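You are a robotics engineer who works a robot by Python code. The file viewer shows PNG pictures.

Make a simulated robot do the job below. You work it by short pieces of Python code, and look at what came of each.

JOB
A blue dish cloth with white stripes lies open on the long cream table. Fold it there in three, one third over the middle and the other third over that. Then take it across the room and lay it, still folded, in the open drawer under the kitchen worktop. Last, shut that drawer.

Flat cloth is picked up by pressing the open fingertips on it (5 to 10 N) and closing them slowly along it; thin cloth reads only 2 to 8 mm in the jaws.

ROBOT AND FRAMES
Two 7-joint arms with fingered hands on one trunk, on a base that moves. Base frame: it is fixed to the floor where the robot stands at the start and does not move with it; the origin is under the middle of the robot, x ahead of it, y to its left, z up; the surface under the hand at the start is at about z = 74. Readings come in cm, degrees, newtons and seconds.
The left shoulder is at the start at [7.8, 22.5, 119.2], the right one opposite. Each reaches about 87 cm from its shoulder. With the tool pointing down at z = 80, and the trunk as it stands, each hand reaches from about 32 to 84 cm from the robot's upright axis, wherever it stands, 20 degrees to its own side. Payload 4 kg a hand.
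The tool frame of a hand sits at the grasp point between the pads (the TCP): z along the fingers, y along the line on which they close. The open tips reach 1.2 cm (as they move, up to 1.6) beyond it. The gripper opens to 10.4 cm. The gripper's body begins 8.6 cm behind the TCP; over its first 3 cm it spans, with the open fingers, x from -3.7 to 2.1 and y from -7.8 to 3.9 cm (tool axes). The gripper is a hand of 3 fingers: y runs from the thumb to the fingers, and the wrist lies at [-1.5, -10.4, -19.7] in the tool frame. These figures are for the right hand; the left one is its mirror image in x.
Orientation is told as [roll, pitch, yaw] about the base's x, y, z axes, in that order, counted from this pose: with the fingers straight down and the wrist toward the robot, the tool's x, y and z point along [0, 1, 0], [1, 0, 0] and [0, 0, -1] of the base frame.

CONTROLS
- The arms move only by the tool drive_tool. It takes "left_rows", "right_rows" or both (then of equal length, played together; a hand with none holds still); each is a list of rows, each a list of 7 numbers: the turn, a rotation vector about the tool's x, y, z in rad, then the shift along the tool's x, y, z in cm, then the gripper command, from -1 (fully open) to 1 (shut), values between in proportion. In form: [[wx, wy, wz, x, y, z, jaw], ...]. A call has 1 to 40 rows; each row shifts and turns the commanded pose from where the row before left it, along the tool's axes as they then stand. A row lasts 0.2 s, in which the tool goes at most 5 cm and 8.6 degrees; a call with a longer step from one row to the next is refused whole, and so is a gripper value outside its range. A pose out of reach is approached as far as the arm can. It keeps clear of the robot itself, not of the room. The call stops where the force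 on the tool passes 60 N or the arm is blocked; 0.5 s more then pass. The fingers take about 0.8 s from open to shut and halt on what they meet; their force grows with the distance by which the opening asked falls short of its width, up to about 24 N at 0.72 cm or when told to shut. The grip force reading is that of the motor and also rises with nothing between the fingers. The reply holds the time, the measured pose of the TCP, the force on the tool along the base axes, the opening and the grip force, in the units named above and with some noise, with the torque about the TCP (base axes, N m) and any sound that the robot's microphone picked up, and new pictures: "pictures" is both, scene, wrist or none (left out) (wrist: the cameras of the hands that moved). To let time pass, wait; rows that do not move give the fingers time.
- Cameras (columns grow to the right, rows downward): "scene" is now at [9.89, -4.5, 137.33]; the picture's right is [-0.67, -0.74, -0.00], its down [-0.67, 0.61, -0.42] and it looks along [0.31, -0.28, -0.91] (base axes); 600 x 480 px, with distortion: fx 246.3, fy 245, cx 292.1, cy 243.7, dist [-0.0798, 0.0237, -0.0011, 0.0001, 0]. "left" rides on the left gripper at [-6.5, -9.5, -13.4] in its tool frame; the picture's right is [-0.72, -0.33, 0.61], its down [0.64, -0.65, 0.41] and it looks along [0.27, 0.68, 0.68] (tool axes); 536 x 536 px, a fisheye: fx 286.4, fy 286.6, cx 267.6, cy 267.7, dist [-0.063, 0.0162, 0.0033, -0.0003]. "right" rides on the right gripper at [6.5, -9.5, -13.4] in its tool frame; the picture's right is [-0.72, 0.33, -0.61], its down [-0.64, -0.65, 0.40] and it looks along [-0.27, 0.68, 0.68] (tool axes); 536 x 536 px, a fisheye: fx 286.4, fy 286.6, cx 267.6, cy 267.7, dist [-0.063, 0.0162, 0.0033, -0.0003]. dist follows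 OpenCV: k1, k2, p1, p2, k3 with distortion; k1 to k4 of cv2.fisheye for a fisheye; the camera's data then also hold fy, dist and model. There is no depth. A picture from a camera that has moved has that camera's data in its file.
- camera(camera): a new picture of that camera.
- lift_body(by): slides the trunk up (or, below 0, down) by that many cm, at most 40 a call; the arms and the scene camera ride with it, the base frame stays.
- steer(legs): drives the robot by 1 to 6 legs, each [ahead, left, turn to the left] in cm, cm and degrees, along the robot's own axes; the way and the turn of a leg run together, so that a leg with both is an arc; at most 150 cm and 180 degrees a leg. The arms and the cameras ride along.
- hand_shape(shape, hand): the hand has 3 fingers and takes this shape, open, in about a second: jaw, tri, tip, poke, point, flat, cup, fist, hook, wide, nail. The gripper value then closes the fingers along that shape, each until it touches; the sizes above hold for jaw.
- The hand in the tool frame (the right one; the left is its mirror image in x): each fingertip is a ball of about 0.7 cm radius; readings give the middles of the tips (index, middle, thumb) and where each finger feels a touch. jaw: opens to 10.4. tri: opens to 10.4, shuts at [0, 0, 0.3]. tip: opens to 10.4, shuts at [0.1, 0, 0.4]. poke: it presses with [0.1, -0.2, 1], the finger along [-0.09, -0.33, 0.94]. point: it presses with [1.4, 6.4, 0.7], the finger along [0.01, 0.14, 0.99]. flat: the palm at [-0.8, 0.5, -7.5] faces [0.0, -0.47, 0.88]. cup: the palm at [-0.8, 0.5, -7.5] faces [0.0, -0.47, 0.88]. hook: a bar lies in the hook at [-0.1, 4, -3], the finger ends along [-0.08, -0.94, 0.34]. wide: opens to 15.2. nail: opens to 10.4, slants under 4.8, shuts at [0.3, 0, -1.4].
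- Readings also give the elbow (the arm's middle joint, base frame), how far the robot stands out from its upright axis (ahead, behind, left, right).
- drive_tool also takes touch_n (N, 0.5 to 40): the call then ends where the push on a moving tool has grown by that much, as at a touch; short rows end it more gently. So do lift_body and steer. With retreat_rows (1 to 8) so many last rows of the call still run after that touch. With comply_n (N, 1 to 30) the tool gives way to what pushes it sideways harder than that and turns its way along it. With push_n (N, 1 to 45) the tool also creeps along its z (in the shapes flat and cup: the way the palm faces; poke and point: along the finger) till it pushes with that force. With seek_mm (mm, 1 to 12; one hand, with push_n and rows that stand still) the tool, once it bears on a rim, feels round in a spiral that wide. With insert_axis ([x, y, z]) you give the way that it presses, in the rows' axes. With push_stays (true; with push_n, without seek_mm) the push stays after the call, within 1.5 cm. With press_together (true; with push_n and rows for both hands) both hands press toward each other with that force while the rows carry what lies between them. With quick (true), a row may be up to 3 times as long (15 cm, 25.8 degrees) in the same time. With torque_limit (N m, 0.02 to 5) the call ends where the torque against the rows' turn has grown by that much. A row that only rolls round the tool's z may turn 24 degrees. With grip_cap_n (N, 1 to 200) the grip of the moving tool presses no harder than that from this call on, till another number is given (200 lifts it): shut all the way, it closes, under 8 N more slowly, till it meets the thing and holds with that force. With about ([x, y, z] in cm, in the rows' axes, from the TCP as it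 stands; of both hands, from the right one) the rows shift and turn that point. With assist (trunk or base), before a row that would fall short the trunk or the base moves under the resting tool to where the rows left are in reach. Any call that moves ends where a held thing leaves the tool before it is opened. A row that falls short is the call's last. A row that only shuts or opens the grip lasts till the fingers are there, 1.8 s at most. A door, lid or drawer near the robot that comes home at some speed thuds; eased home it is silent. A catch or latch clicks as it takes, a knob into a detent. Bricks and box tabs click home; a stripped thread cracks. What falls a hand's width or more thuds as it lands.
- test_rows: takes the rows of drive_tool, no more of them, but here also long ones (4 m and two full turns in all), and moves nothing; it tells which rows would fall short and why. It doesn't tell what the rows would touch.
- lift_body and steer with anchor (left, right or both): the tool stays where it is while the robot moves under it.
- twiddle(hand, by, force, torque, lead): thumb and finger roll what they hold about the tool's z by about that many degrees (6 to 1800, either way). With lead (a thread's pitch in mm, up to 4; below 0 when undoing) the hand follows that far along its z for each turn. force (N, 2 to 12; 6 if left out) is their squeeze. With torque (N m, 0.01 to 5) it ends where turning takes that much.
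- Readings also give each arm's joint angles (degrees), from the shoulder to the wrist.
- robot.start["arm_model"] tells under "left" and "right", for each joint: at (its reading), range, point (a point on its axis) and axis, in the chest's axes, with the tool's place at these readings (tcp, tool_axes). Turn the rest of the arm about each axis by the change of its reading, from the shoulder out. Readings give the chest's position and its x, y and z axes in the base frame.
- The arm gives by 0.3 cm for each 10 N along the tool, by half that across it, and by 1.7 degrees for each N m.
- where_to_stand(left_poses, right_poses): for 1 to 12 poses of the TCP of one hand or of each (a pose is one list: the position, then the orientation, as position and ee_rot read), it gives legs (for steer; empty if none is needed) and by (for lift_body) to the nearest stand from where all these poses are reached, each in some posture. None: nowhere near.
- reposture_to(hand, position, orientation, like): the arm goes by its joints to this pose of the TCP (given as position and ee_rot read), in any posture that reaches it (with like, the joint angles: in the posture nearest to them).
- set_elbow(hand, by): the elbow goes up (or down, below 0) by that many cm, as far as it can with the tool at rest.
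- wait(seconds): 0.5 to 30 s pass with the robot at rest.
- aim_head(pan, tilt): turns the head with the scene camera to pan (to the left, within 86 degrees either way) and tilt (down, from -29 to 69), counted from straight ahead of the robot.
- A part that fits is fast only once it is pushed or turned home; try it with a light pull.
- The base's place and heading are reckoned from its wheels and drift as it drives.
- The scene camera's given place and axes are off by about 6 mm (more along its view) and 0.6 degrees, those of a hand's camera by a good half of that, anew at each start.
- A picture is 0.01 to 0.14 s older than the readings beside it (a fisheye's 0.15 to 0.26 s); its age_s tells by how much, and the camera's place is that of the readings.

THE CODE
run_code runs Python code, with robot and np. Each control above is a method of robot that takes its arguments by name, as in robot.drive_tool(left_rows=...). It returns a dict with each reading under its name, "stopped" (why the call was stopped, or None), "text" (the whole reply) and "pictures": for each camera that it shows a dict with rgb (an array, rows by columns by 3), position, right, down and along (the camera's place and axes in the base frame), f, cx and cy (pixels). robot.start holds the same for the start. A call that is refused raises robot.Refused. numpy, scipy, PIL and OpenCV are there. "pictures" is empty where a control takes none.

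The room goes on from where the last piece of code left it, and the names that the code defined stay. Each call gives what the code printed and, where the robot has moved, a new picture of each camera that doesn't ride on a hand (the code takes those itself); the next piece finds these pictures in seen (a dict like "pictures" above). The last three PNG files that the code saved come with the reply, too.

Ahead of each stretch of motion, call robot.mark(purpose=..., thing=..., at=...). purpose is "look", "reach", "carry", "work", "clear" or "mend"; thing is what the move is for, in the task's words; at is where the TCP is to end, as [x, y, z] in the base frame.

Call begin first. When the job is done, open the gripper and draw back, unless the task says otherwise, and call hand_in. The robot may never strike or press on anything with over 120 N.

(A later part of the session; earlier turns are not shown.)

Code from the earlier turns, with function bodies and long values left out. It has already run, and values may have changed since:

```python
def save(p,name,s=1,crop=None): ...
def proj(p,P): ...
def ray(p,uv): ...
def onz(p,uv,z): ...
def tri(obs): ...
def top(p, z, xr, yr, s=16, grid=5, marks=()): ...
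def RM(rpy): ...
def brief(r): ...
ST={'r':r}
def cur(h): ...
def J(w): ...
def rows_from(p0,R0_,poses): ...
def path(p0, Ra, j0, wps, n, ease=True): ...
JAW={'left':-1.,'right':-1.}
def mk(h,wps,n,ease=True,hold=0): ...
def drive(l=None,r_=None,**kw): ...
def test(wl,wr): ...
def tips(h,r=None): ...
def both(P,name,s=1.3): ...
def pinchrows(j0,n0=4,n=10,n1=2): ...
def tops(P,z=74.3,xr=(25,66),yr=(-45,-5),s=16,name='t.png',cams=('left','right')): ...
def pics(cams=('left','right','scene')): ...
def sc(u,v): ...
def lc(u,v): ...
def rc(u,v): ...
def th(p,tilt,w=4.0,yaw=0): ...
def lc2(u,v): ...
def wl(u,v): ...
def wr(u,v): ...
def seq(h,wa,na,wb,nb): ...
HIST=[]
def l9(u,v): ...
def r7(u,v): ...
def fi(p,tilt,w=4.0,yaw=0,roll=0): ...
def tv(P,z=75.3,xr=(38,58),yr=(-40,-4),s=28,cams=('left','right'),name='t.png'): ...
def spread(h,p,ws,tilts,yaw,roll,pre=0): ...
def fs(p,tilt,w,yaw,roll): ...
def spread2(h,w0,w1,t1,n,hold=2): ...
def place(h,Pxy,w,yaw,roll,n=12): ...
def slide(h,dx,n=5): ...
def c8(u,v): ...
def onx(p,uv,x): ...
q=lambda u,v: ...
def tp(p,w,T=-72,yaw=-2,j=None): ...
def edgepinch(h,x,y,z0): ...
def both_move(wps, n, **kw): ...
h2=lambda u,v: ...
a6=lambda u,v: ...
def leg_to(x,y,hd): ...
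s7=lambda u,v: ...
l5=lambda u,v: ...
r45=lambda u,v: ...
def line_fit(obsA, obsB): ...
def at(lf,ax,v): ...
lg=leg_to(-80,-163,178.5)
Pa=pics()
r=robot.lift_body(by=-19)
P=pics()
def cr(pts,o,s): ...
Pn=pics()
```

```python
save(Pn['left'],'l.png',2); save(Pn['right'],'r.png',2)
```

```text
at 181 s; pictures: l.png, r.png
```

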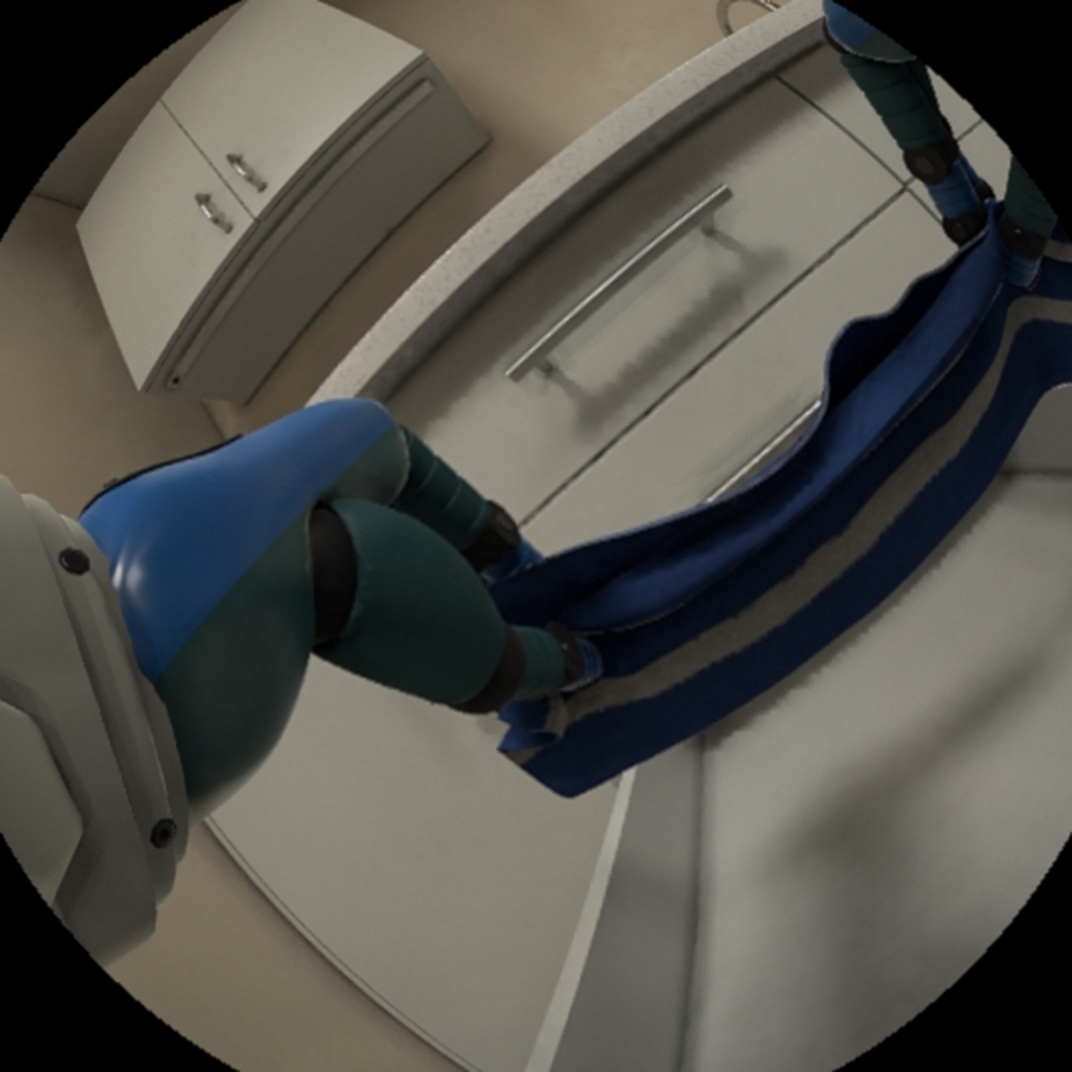

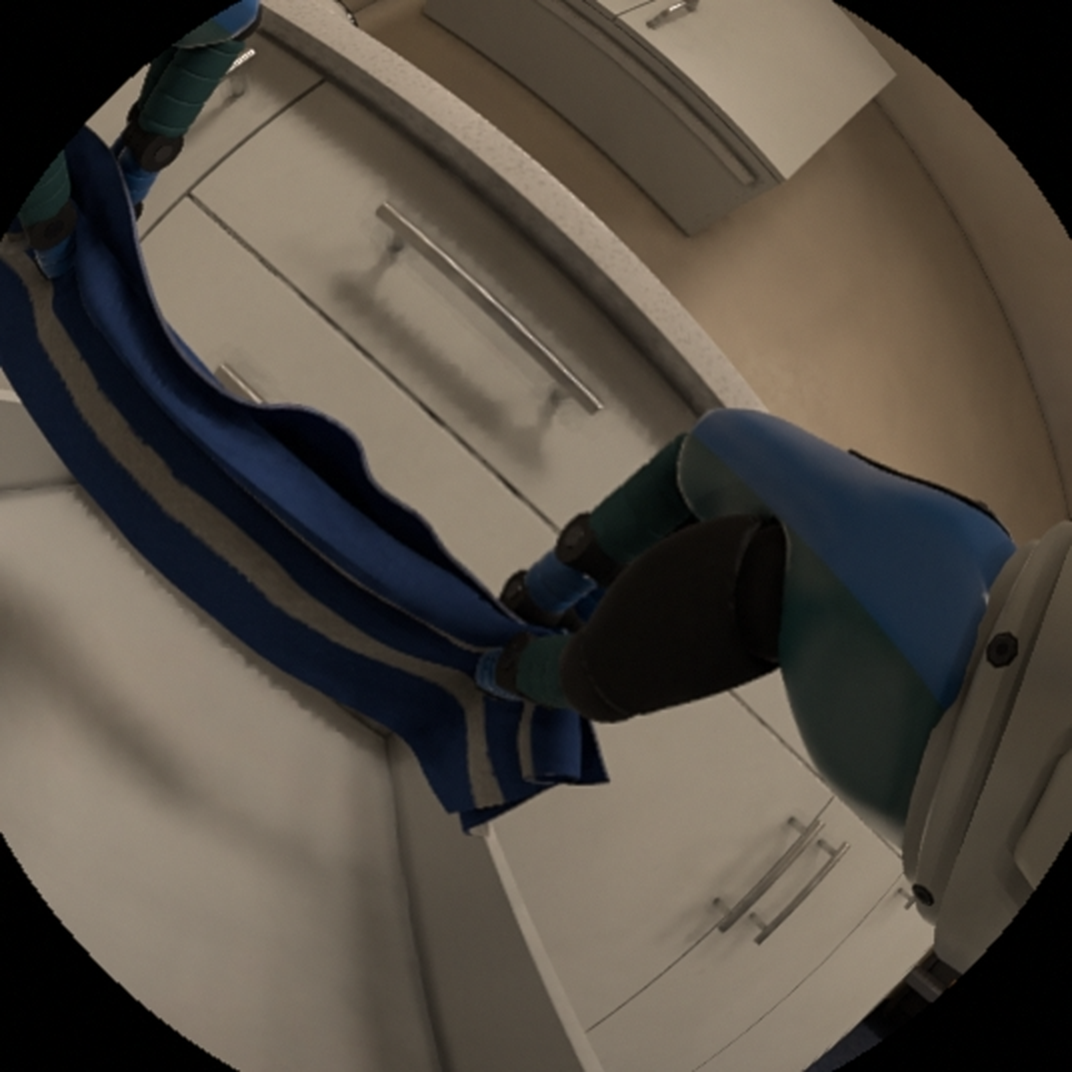

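```python
L,Rr_=both_move([((-7.5,0.7,-5.0),-38),((-13.9,1.3,-12.0),-23)],14)
t=robot.test_rows(left_rows=L,right_rows=Rr_); print(t['text'])
L2,R2=both_move([((-7.5,0.7,-5.0),-38),((-13.9,1.3,-12.0),-23),((-11.5,1.2,-15.2),-23),((-8,1.1,-17.4),-23)],22)
t=robot.test_rows(left_rows=L2,right_rows=R2); print(t['text'])
for h in ('left','right'):
    print([ (j['range']) for j in robot.start['arm_model'][h]['joints']] if 'joints' in robot.start['arm_model'][h] else robot.start['arm_model'][h])
```

```text
every row is in reach
left fingertips at the last pose, as now bent (base frame): [[-145.9, -171.7, 54.7], [-145.7, -173.4, 54.8], [-144.6, -172.3, 54.3]]
right fingertips at the last pose, as now bent (base frame): [[-144.5, -152.8, 54.7], [-144.3, -151.0, 54.7], [-143.3, -152.1, 54.3]]
every row is in reach
left fingertips at the last pose, as now bent (base frame): [[-139.9, -171.9, 49.3], [-139.8, -173.6, 49.3], [-138.6, -172.5, 48.9]]
right fingertips at the last pose, as now bent (base frame): [[-138.6, -153.0, 49.3], [-138.4, -151.2, 49.3], [-137.4, -152.3, 48.9]]
{'at': [23.04, -0.62, -38.95, 125.14, -13.3, -115.11, 38.64], 'range': [[-66.0, 170.0], [-23.0, 147.0], [-147.0, 147.0], [2.0, 144.0], [-164.0, 164.0], [-115.0, 115.0], [-172.0, 172.0]], 'point': [[6.83, 15.74, 0.07], [7.64, 22.69, 0.21], [11.23, 22.35, -8.69], [21.53, 19.42, -28.59], [26.7, 12.34, -22.52], [33.41, 0.08, -5.83], [36.73, 0.07, -10.22]], 'axis': [[0.0004, -0.9559, -0.2936], [0.9197, -0.1149, 0.3755], [-0.374, 0.0352, 0.9268], [-0.6712, -0.6998, -0.2443], [-0.3081, 0.5632, -0.7668], [-0.4981, -0.7821, -0.3743], [-0.6032, 0.0025, 0.7976]], 'slides': [False, False, False, False, False, False, False], 'tcp': [43.89, -1.49, -25.54], 'tool_axes': [[0.0001, 1.0, -0.003], [1.0, -0.0001, 0.0017], [0.0017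, -0.003, -1.0]]}
{'at': [-24.75, 64.03, 25.32, 129.57, 59.87, -68.8, 20.27], 'range': [[-66.0, 170.0], [-23.0, 147.0], [-147.0, 147.0], [2.0, 144.0], [-164.0, 164.0], [-115.0, 115.0], [-172.0, 172.0]], 'point': [[6.83, -15.26, 0.13], [5.96, -22.21, 0.32], [3.22, -30.66, -3.29], [-0.33, -51.33, -11.74], [10.2, -50.63, -10.17], [30.13, -43.57, -5.0], [33.44, -43.59, -9.38]], 'axis': [[-0.0004, -0.9547, 0.2974], [-0.9087, 0.1245, 0.3984], [-0.2858, -0.8812, -0.3765], [-0.1136, -0.359, 0.9264], [0.9155, 0.3243, 0.2379], [0.2767, -0.9371, 0.2126], [0.6032, -0.0028, -0.7976]], 'slides': [False, False, False, False, False, False, False], 'tcp': [40.6, -42.14, -24.71], 'tool_axes': [[-0.0005, 1.0, -0.0039], [1.0, 0.0005, 0.0017], [0.0018, -0.0039, -1.0]]}
at 181 s; pictures: scene
```

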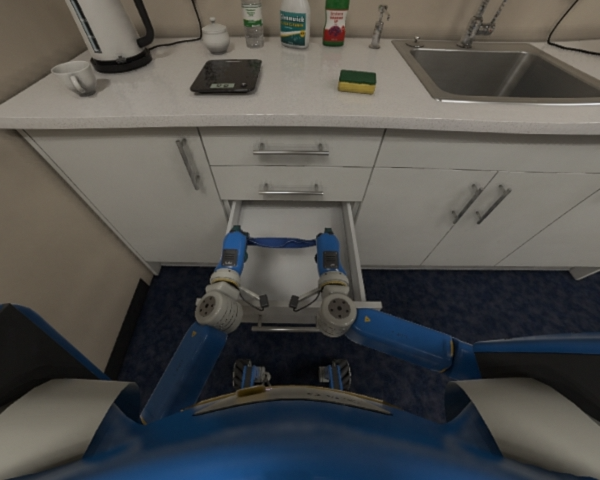

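```python
robot.mark(purpose="carry",thing="folded dish cloth, into the open drawer",at=[-138.5,-162.3,49.6])
r=drive(L,Rr_,touch_n=None) if False else drive(L,Rr_)
P1=pics()
save(P1['left'],'l.png',2); save(P1['right'],'r.png',2); save(P1['scene'],'sc.png',3,crop=(170,150,420,350))
print(r['left_elbow'],r['right_elbow'],r['chest position'])
```

```text
stopped: None t 185.2
left [-145.08, -172.46, 55.02] [-0.3, -22.9, 176.9] F [-0.1, -0.1, 0.3] open 0.0 grip 17.9 q [15.7, 15.5, -28.5, 86.4, -17.7, -42.8, 46.5] elb [-100.28, -191.42, 70.91]
right [-144.12, -152.03, 54.98] [0.0, -23.0, 176.3] F [0.3, -0.6, -0.1] open 0.01 grip 18.1 q [29.9, 26.9, -54.0, 85.8, -18.3, -55.2, 77.1] elb [-104.93, -128.87, 75.69]
base [-80.5, -162.73, 178.2] chest [-80.71, -163.01, 99.95] out [67.4, 34.6, 36.6, 41.1]
left_fingertips: [[-0.56, 0.51, 0.48], [1.1, 0.34, 0.37], [0.03, -0.94, 0.37]]
right_fingertips: [[0.87, 0.3, 0.4], [-1.04, 0.24, 0.43], [0.04, -0.88, 0.34]]
left joints allow a turn about the tool's z of: [60.0, -40.0]
right joints allow a turn about the tool's z of: [150.0, -360.0]
[-100.28, -191.42, 70.91] [-104.93, -128.87, 75.69] [-80.71, -163.01, 99.95]
at 185 s; pictures: scene, l.png, r.png, sc.png
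```

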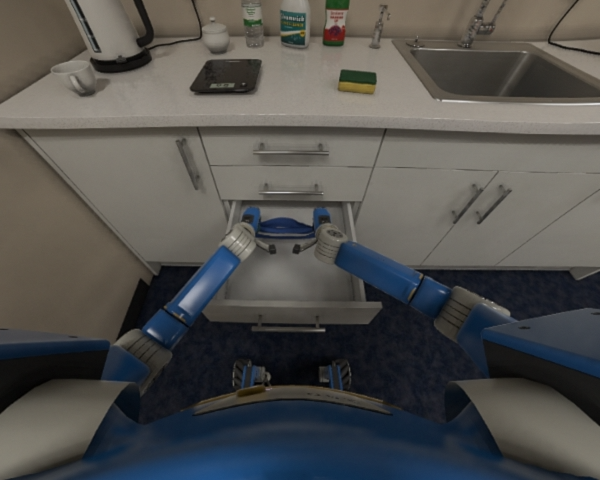

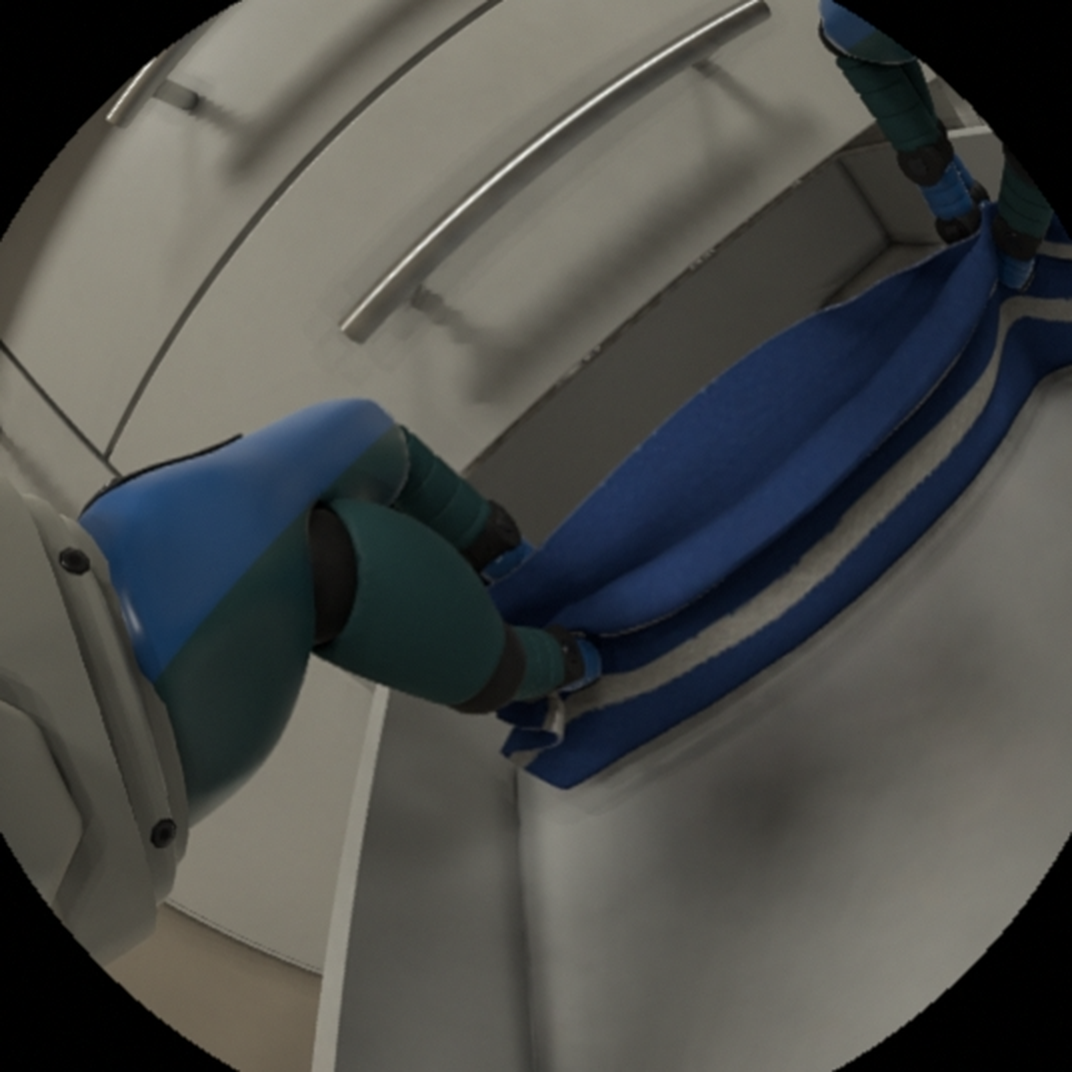

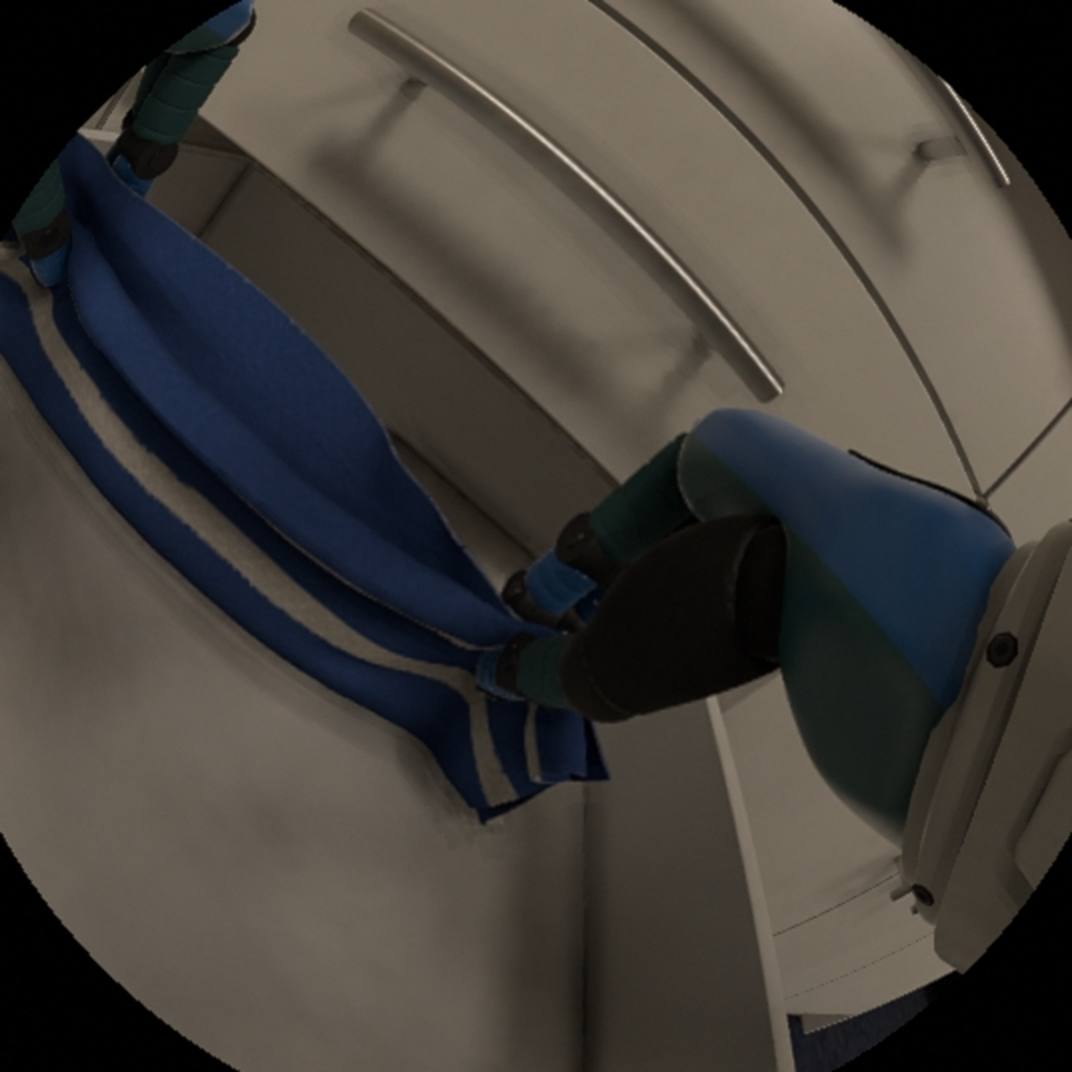

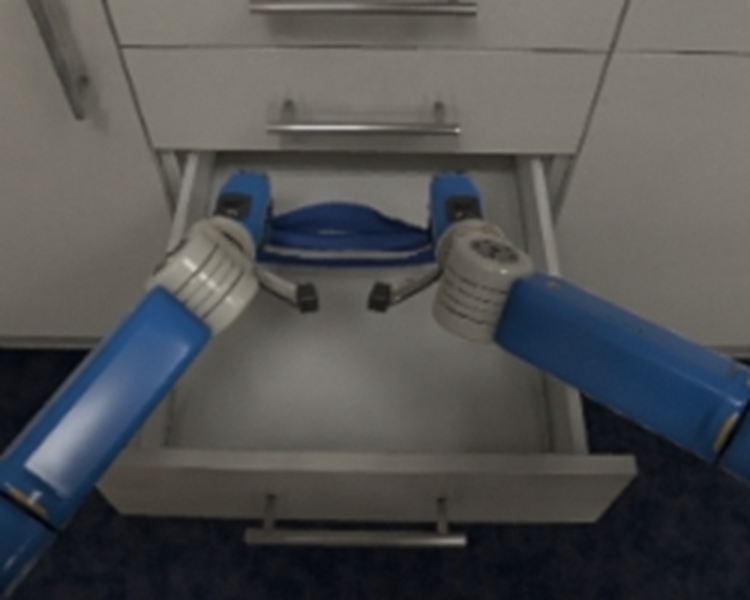

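```python
def dens(pts,n=30):
    pts=np.array(pts,float); out=[]
    for a,b in zip(pts[:-1],pts[1:]):
        out+= [a+(b-a)*k/n for k in range(n)]
    return out
def match(pa,uva,pb,curve):
    best=None
    for uv in dens(curve):
        X,e=tri([(pa,uva),(pb,tuple(uv))])
        if best is None or sum(e)<best[0]: best=(sum(e),X)
    return np.round(best[1],1),round(best[0],2)
H=lambda pts:[(u/2,v/2) for u,v in pts]
hemL=H([(535,550),(600,485),(680,410),(760,345),(830,308),(900,272),(975,235)])
hemR=H([(130,195),(220,255),(300,325),(385,425),(440,505),(500,595)])
lowL=H([(570,788),(680,725),(800,645),(900,555),(980,465),(1030,390)])
lowR=H([(10,380),(80,480),(170,580),(290,680),(420,740)])
foldL=H([(600,635),(700,600),(800,515),(900,420),(965,345)])
foldR=H([(80,320),(140,420),(230,510),(330,585),(450,645)])
sc=lambda u,v:(170+u/3,150+v/3)
for name,uv,cl,cr_ in (('hem',sc(330,203),hemL,hemR),('hem2',sc(290,213),hemL,hemR),('hem3',sc(390,220),hemL,hemR),('low',sc(345,266),lowL,lowR),('fold',sc(345,247),foldL,foldR)):
    print(name,match(P1['scene'],uv,P1['left'],cl),match(P1['scene'],uv,P1['right'],cr_))
save(P1['scene'],'sc.png',8,crop=(235,195,345,265))
```

```text
hem (array([-148.1, -164.8,   56.6]), 0.0) (array([-147.9, -164.8,   56.8]), 0.0)
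hem2 (array([-146.1, -169.2,   57.3]), 0.04) (array([-146. , -169.2,   57.4]), 0.02)
hem3 (array([-145.5, -158.2,   56.5]), 0.0) (array([-145.1, -158.2,   57. ]), 0.04)
low (array([-148.1, -163.4,   44.5]), 0.06) (array([-153.2, -163.5,   37.4]), 0.06)
fold (array([-144.8, -163.2,   52.7]), 0.0) (array([-146.7, -163.3,   50.2]), 0.04)
at 185 s; pictures: sc.png
```

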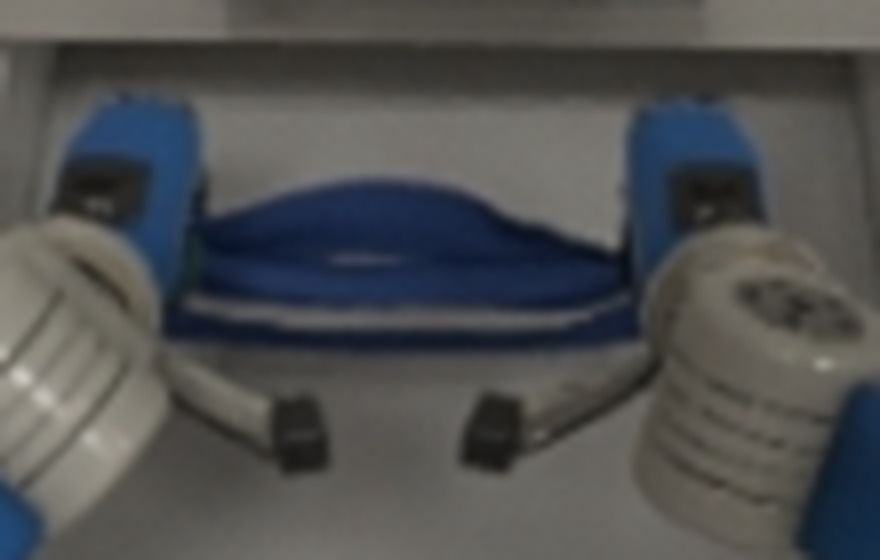

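```python
L,Rr_=both_move([((0.9,0,-1.6),-27),((2.6,-0.1,-3.2),-28),((4.7,-0.2,-4.5),-26),((6.3,-0.25,-5.3),-24)],14)
r=drive(L,Rr_,touch_n=6)
P2=pics()
save(P2['left'],'l.png',2); save(P2['right'],'r.png',2); save(P2['scene'],'sc.png',6,crop=(210,190,370,330))
print(tips('left'),tips('right'))
```

```text
stopped: None t 189.7
left [-139.01, -172.51, 49.7] [0.3, -24.3, 176.6] F [0.4, 0.4, 0.9] open 0.0 grip 18.0 q [4.4, 12.6, -28.3, 88.0, -30.5, -35.6, 51.4] elb [-93.63, -190.61, 68.93]
right [-137.69, -152.18, 49.69] [0.2, -24.2, 176.3] F [-0.2, -0.4, -0.4] open 0.01 grip 17.4 q [20.5, 26.6, -56.8, 88.0, -31.1, -54.3, 84.6] elb [-99.72, -128.71, 72.84]
base [-80.5, -162.73, 178.2] chest [-80.66, -163.0, 99.96] out [61.2, 34.7, 35.2, 41.6]
left_fingertips: [[-0.56, 0.51, 0.48], [1.1, 0.34, 0.37], [0.03, -0.94, 0.37]]
right_fingertips: [[0.87, 0.3, 0.4], [-1.04, 0.24, 0.43], [0.04, -0.88, 0.34]]
left joints allow a turn about the tool's z of: [340.0, -30.0]
right joints allow a turn about the tool's z of: [90.0, -350.0]
[[-139.63931646 -171.91414966   49.46973239]
 [-139.53430694 -173.58271565   49.50794957]
 [-138.30860865 -172.58366353   48.97610508]] [[-138.1816827  -153.02141537   49.45090107]
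 [-138.01881967 -151.11807437   49.39286102]
 [-137.03069058 -152.26390823   49.01927614]]
at 190 s; pictures: scene, l.png, r.png, sc.png
```

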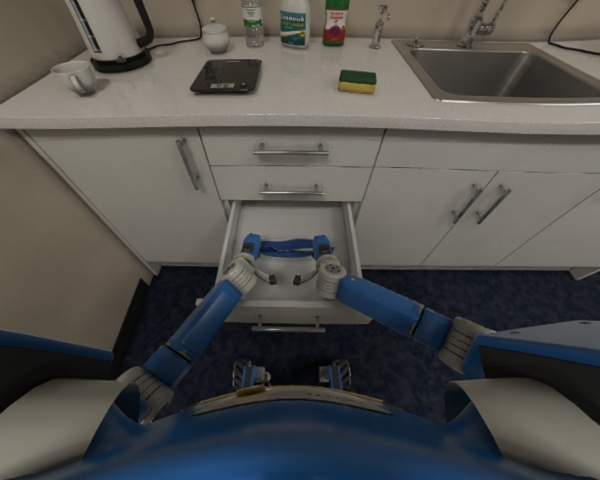

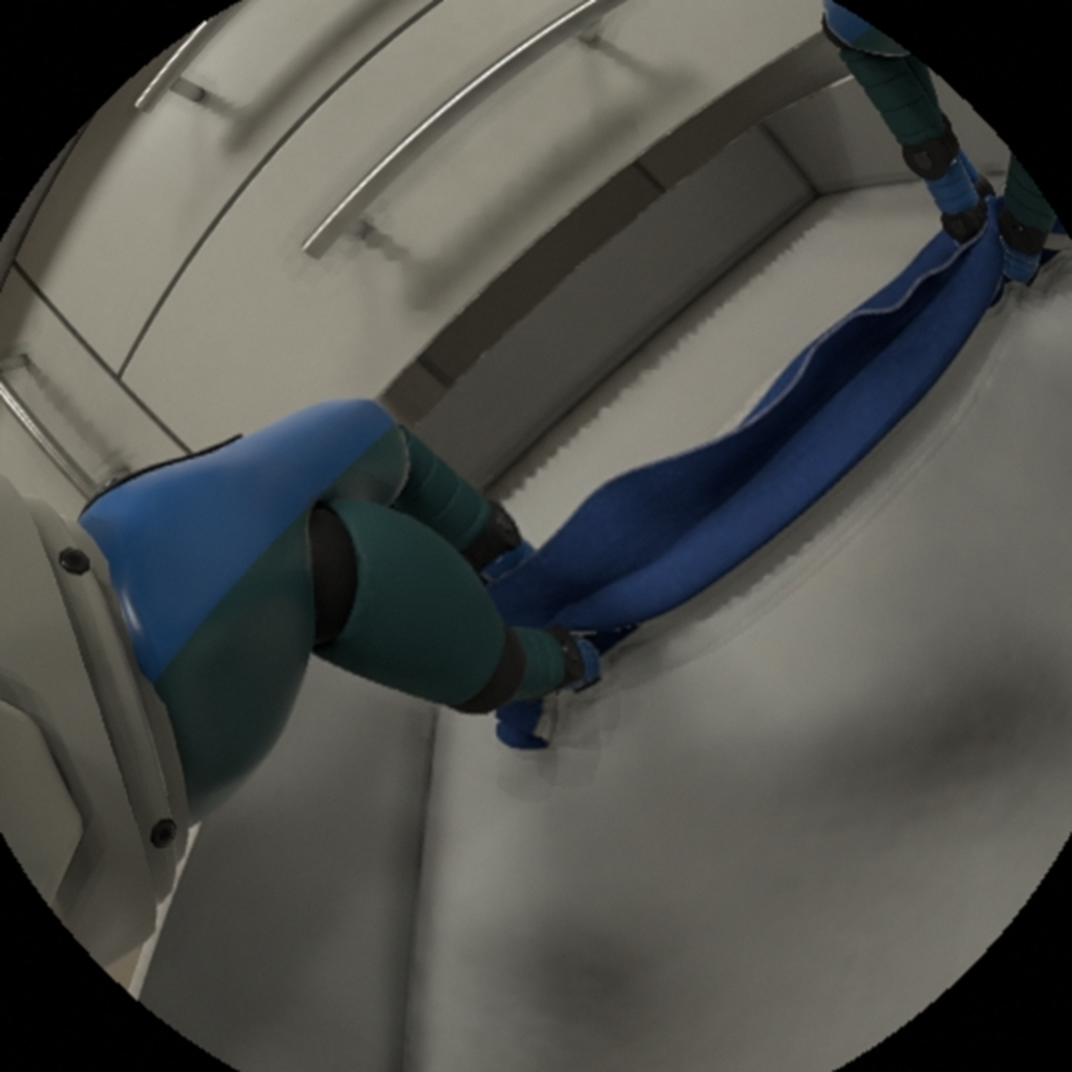

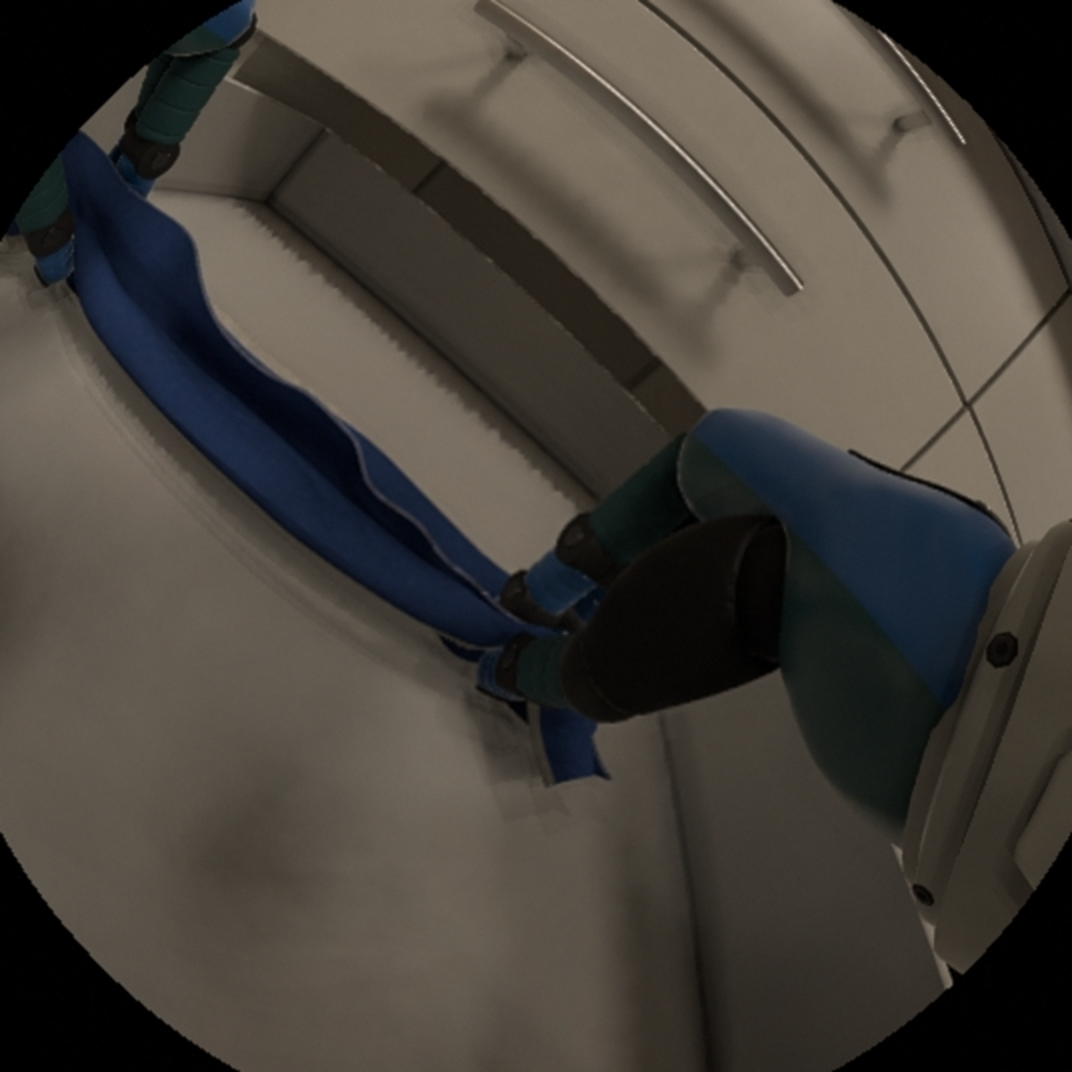

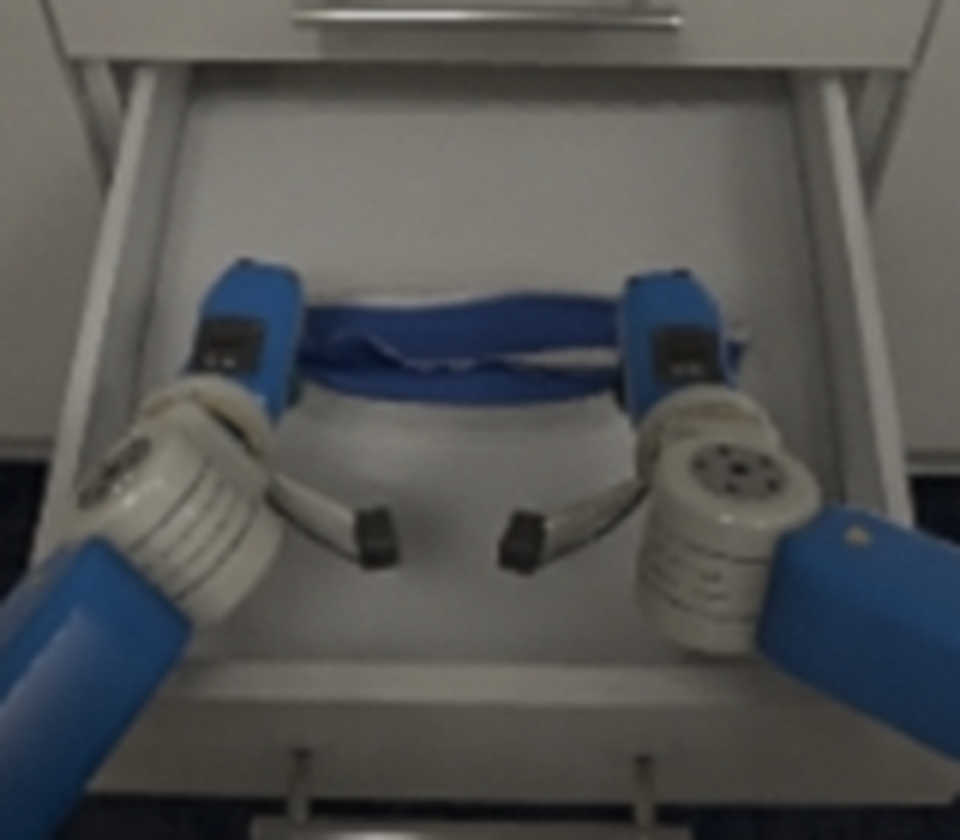

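```python
print(tri([(P2['left'],(820/2,193/2)),(P1['left'],(890/2,245/2)),(Pn['right'],(390/2,738/2)),(Pa['right'],(30+360/3.1,280+441/3.1))]))
print(tri([(P2['right'],(268/2,203/2)),(Pn['left'],(705/2,735/2))]))
sc=lambda u,v:(210+u/6,190+v/6)
hemL=H([(490,585),(540,550),(590,497),(625,472),(700,445),(745,425),(800,370),(835,325),(860,312),(900,305),(925,275),(985,235)])
hemR=H([(130,195),(185,230),(200,270),(215,320),(270,370),(340,420),(360,455),(368,485),(420,525),(450,565),(500,605)])
foldL=H([(600,630),(660,615),(760,550),(860,462),(940,380),(995,300)])
foldR=H([(75,290),(110,355),(200,455),(300,540),(400,610),(470,645)])
for name,uv,cl,cr_ in (('hem',sc(350,335),hemL,hemR),('hem2',sc(420,368),hemL,hemR),('hem3',sc(490,362),hemL,hemR),('hem4',sc(570,368),hemL,hemR),('fold',sc(460,403),foldL,foldR)):
    print(name,match(P2['scene'],uv,P2['left'],cl),match(P2['scene'],uv,P2['right'],cr_))
for uv in (sc(330,305),sc(430,306),sc(530,294),sc(610,298)): print('far',onz(P2['scene'],uv,48.3))
```

```text
(array([-165.64255014, -140.16866873,   47.85760075]), [0.51, 0.28, 0.23, 0.39])
(array([-165.10935686, -179.00578982,   48.46843435]), [0.5, 0.5])
hem (array([-139.8, -168.9,   52.1]), 0.0) (array([-139.6, -168.9,   52.3]), 0.0)
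hem2 (array([-137.7, -165. ,   51.7]), 0.0) (array([-137.8, -165. ,   51.6]), 0.02)
hem3 (array([-138.3, -161.2,   51.2]), 0.02) (array([-138.1, -161.2,   51.6]), 0.02)
hem4 (array([-138.3, -156.7,   50.3]), 0.02) (array([-138.1, -156.7,   50.6]), 0.0)
fold (array([-137.6, -162.9,   48.1]), 0.04) (array([-137.7, -162.9,   48. ]), 0.04)
far [-144.58464176 -170.48097685   48.3       ]
far [-144.3228913  -164.54768841   48.3       ]
far [-145.01772442 -158.58425662   48.3       ]
far [-144.57106199 -153.83902723   48.3       ]
at 190 s; pictures: none, as the robot has not moved
```

```python
robot.mark(purpose="clear",thing="folded dish cloth, let go in the drawer",at=[-132.5,-162.5,50.2])
plan=[(0.8,-21,0.0,49.6),(1.8,-17,0.15,49.8),(2.8,-14,0.5,49.9),(3.6,-12,1.0,49.95),(4.2,-11,1.6,50.0),(4.6,-10,2.2,50.0),(4.8,-10,2.7,50.05),(4.8,-10,3.0,50.1)]
rows={}
for h in ('left','right'):
    T=tips(h); f0=(T[0]+T[1])/2; p0,R0=cur(h); yaw=ST['r'][h+'_ee_rot'][2]
    back=-np.array([np.cos(np.radians(yaw)),np.sin(np.radians(yaw)),0])
    f0=p0+R0@np.array([0,0.6,0.4])
    ps=[]
    for w,t,dx,z in plan:
        f=f0+back*dx; f[2]=z
        p,rpy,j=fi(f,t,w,yaw); ps.append((p,RM(rpy),j))
        th=p+RM(rpy)@np.array([0,-w/2-0.8,0.3])
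    print(h,np.round(ps[-1][0],1),'thumb z',[round((p+R_@np.array([0,-pl[0]/2-0.8,0.3]))[2],2) for (p,R_,j),pl in zip(ps,plan)])
    rows[h]=rows_from(p0,R0,ps)
print(robot.test_rows(left_rows=rows['left'],right_rows=rows['right'])['text'][:200])
r=drive(rows['left'],rows['right'])
P3=pics()
save(P3['left'],'l.png',2); save(P3['right'],'r.png',2); save(P3['scene'],'sc.png',6,crop=(210,190,370,330))
print(tips('left'),tips('right'))
```

```text
left [-133.6 -172.8   50. ] thumb z [np.float64(48.86), np.float64(48.92), np.float64(48.95), np.float64(48.98), np.float64(49.01), np.float64(49.04), np.float64(49.05), np.float64(49.1)]
right [-132.3 -152.5   50. ] thumb z [np.float64(48.86), np.float64(48.92), np.float64(48.95), np.float64(48.98), np.float64(49.01), np.float64(49.04), np.float64(49.05), np.float64(49.1)]
every row is in reach
left fingertips at the last pose, as now bent (base frame): [[-134.1, -172.3, 49.6], [-134.0, -174.0, 49.6], [-132.7, -173.0, 49.4]]
right fingertips at the last pose, as now ben
stopped: None t 191.7
left [-133.56, -172.74, 49.97] [0.0, -9.9, 177.0] F [-0.3, 0.4, -0.6] open 4.62 grip 0.1 q [4.1, 18.1, -31.9, 99.0, -11.9, -54.3, 42.1] elb [-93.27, -193.25, 69.03]
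right [-132.2, -152.58, 50.06] [-0.2, -10.0, 176.1] F [0.2, 0.7, 0.4] open 4.76 grip 0.1 q [20.5, 30.1, -56.9, 98.6, -11.6, -64.9, 73.4] elb [-99.88, -126.68, 73.68]
base [-80.5, -162.73, 178.2] chest [-80.66, -162.84, 99.85] out [58.7, 34.7, 38.2, 43.1]
left_fingertips: [[-0.57, 3.01, 0.45], [1.06, 3.09, 0.39], [0.04, -3.13, 0.32]]
right_fingertips: [[0.64, 3.14, 0.43], [-1.07, 3.23, 0.36], [-0.03, -3.21, 0.28]]
left joints allow a turn about the tool's z of: [70.0, -50.0]
right joints allow a turn about the tool's z of: [100.0, -360.0]
[[-136.56854597 -172.01154655   50.0442074 ]
 [-136.72225271 -173.63572804   50.11706828]
 [-130.53786884 -172.93843808   49.11662693]] [[-135.40344526 -153.00158814   50.17959045]
 [-135.36242264 -151.29067106   50.27003324]
 [-129.09247118 -152.76080096   49.22694799]]
at 192 s; pictures: scene, l.png, r.png, sc.png
```

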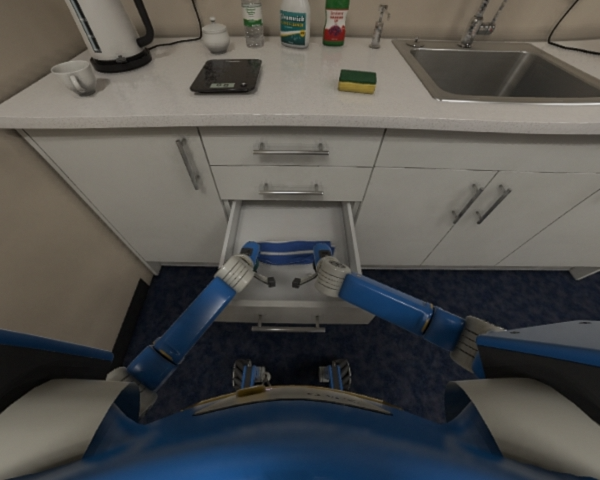

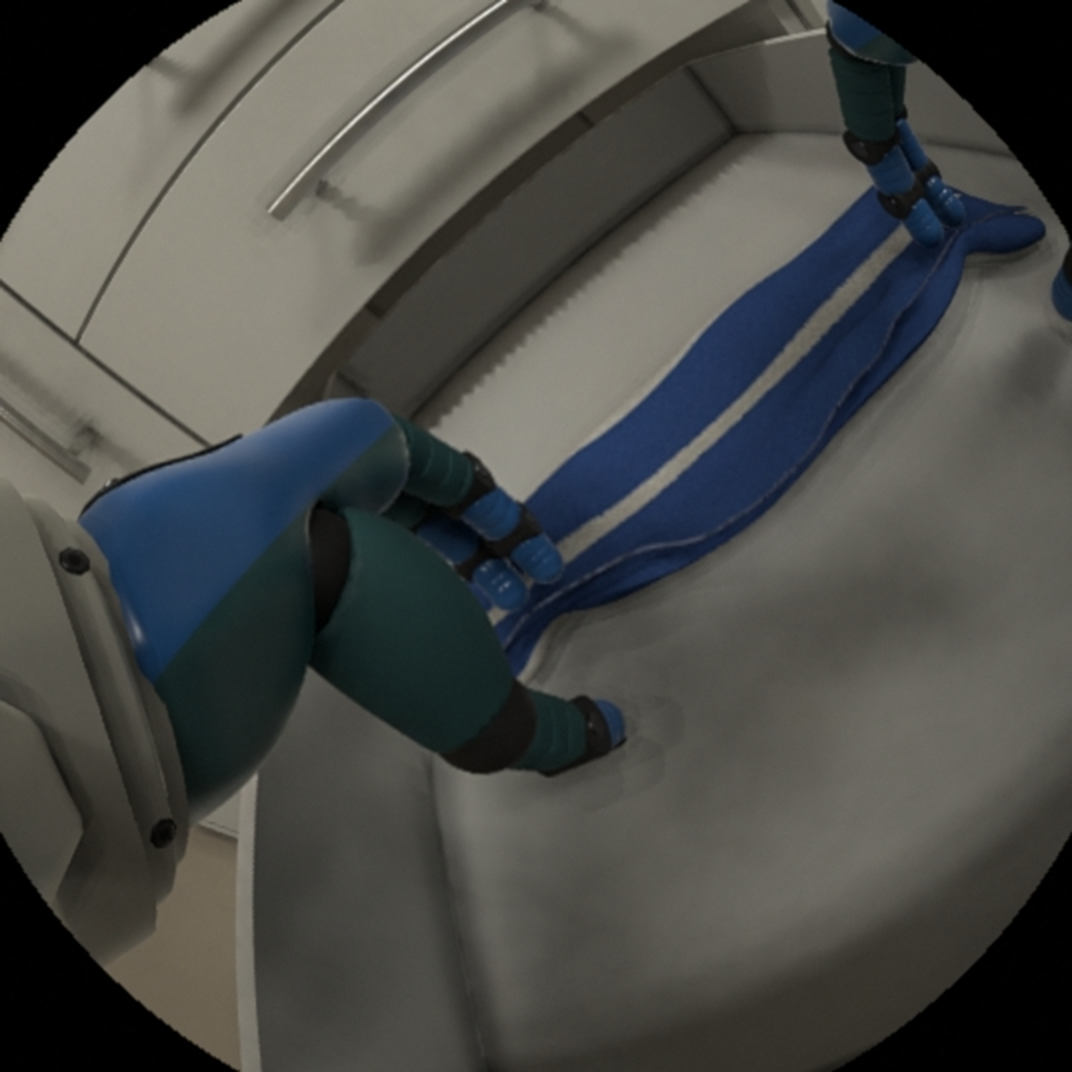

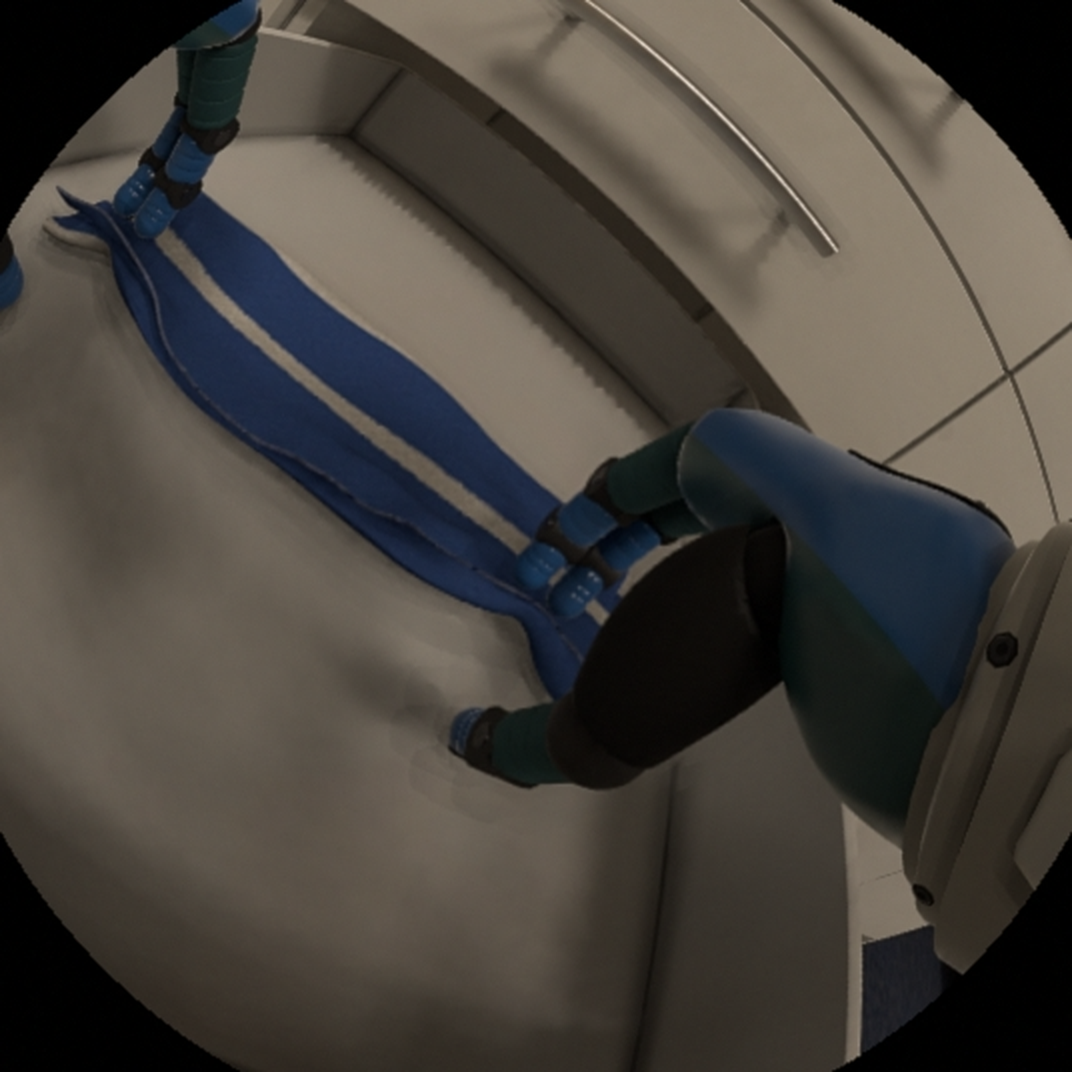

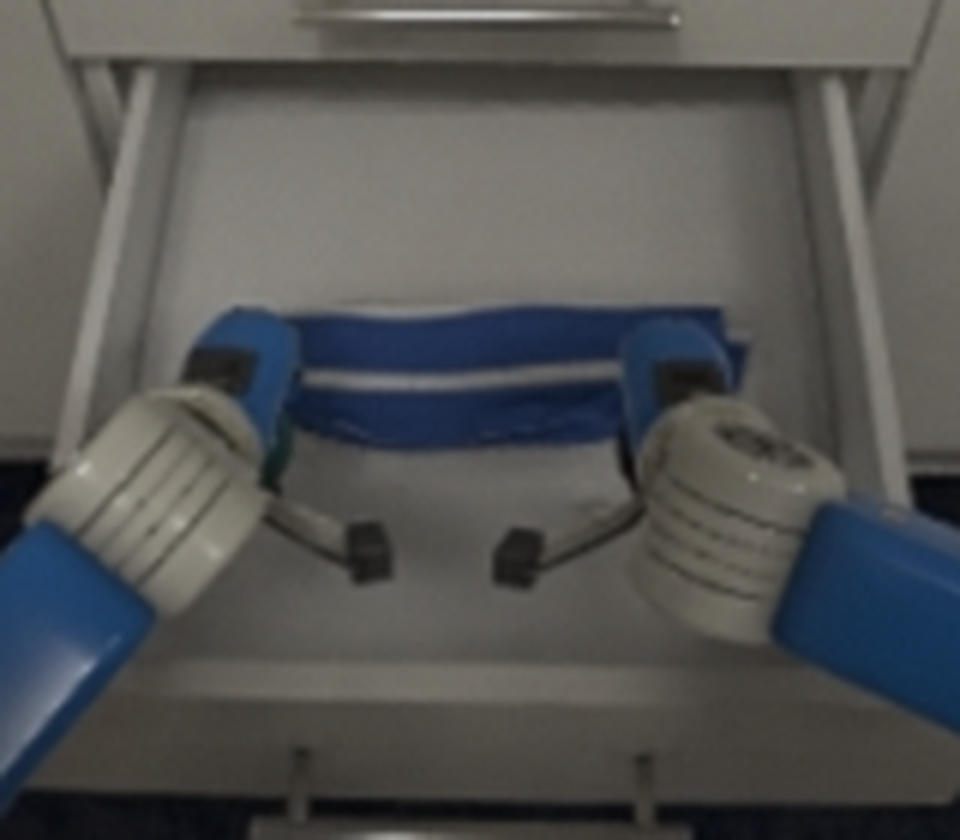

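```python
robot.mark(purpose="clear",thing="hands out of the drawer",at=[-119,-146,65])
pl,_=cur('left'); pr,_=cur('right')
L=mk('left',[(pl+[0.3,0,4],[0,-10,177],JAW['left']),(pl+[3,-2,12],[0,-12,177],J(7)),([-119,-182,71],[0,-18,177],-1)],11)
Rr_=mk('right',[(pr+[0.3,0,4],[0,-10,176.2],JAW['right']),(pr+[3,1.5,10.5],[0,-13,176.5],J(3)),([-119,-146,65],[0,-22,177.5],J(0.3))],11)
print(robot.test_rows(left_rows=L,right_rows=Rr_)['text'][:300])
r=drive(L,Rr_)
P4=pics()
save(P4['left'],'l.png',2); save(P4['right'],'r.png',2); save(P4['scene'],'sc.png',6,crop=(210,190,370,330))
```

```text
left hand would fall short: row 9, 10, 11 (row 9: joint 4 at its end (1 is at the shoulder); short by 1.7 cm and 1.0 degrees; the last pose is in reach with the trunk moved by 10.0 cm; with assist the robot looks for a place from which the rows are in reach)
left fingertips at the last pose, as now 
stopped: None t 194.6
left [-123.79, -179.45, 68.97] [-0.2, -15.6, 176.9] F [0.6, 0.4, -0.4] open 9.45 grip 0.1 q [-11.0, 26.2, -19.6, 143.9, -3.2, -76.0, 30.0] elb [-85.13, -198.61, 70.71]
right [-122.46, -147.44, 64.56] [0.2, -19.6, 177.4] F [0.0, -0.1, 0.5] open 1.02 grip 0.0 q [9.5, 49.5, -54.5, 138.2, -19.1, -78.8, 73.5] elb [-93.23, -117.09, 77.71]
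base [-80.5, -162.73, 178.2] chest [-80.41, -162.77, 99.95] out [49.5, 34.7, 42.7, 52.6]
left_fingertips: [[-0.57, 5.49, 0.39], [1.1, 5.53, 0.38], [0.0, -5.55, 0.22]]
left hand out of reach, approached as far as the arm can: row 9 (row 9: joint 4 at its end (1 is at the shoulder); short by 1.7 cm and 1.0 degrees)
right_fingertips: [[0.61, 1.14, 0.43], [-1.07, 1.17, 0.45], [0.04, -1.27, 0.33]]
left joints allow a turn about the tool's z of: [330.0, -60.0]
right joints allow a turn about the tool's z of: [80.0, -100.0]
at 195 s; pictures: scene, l.png, r.png, sc.png
```

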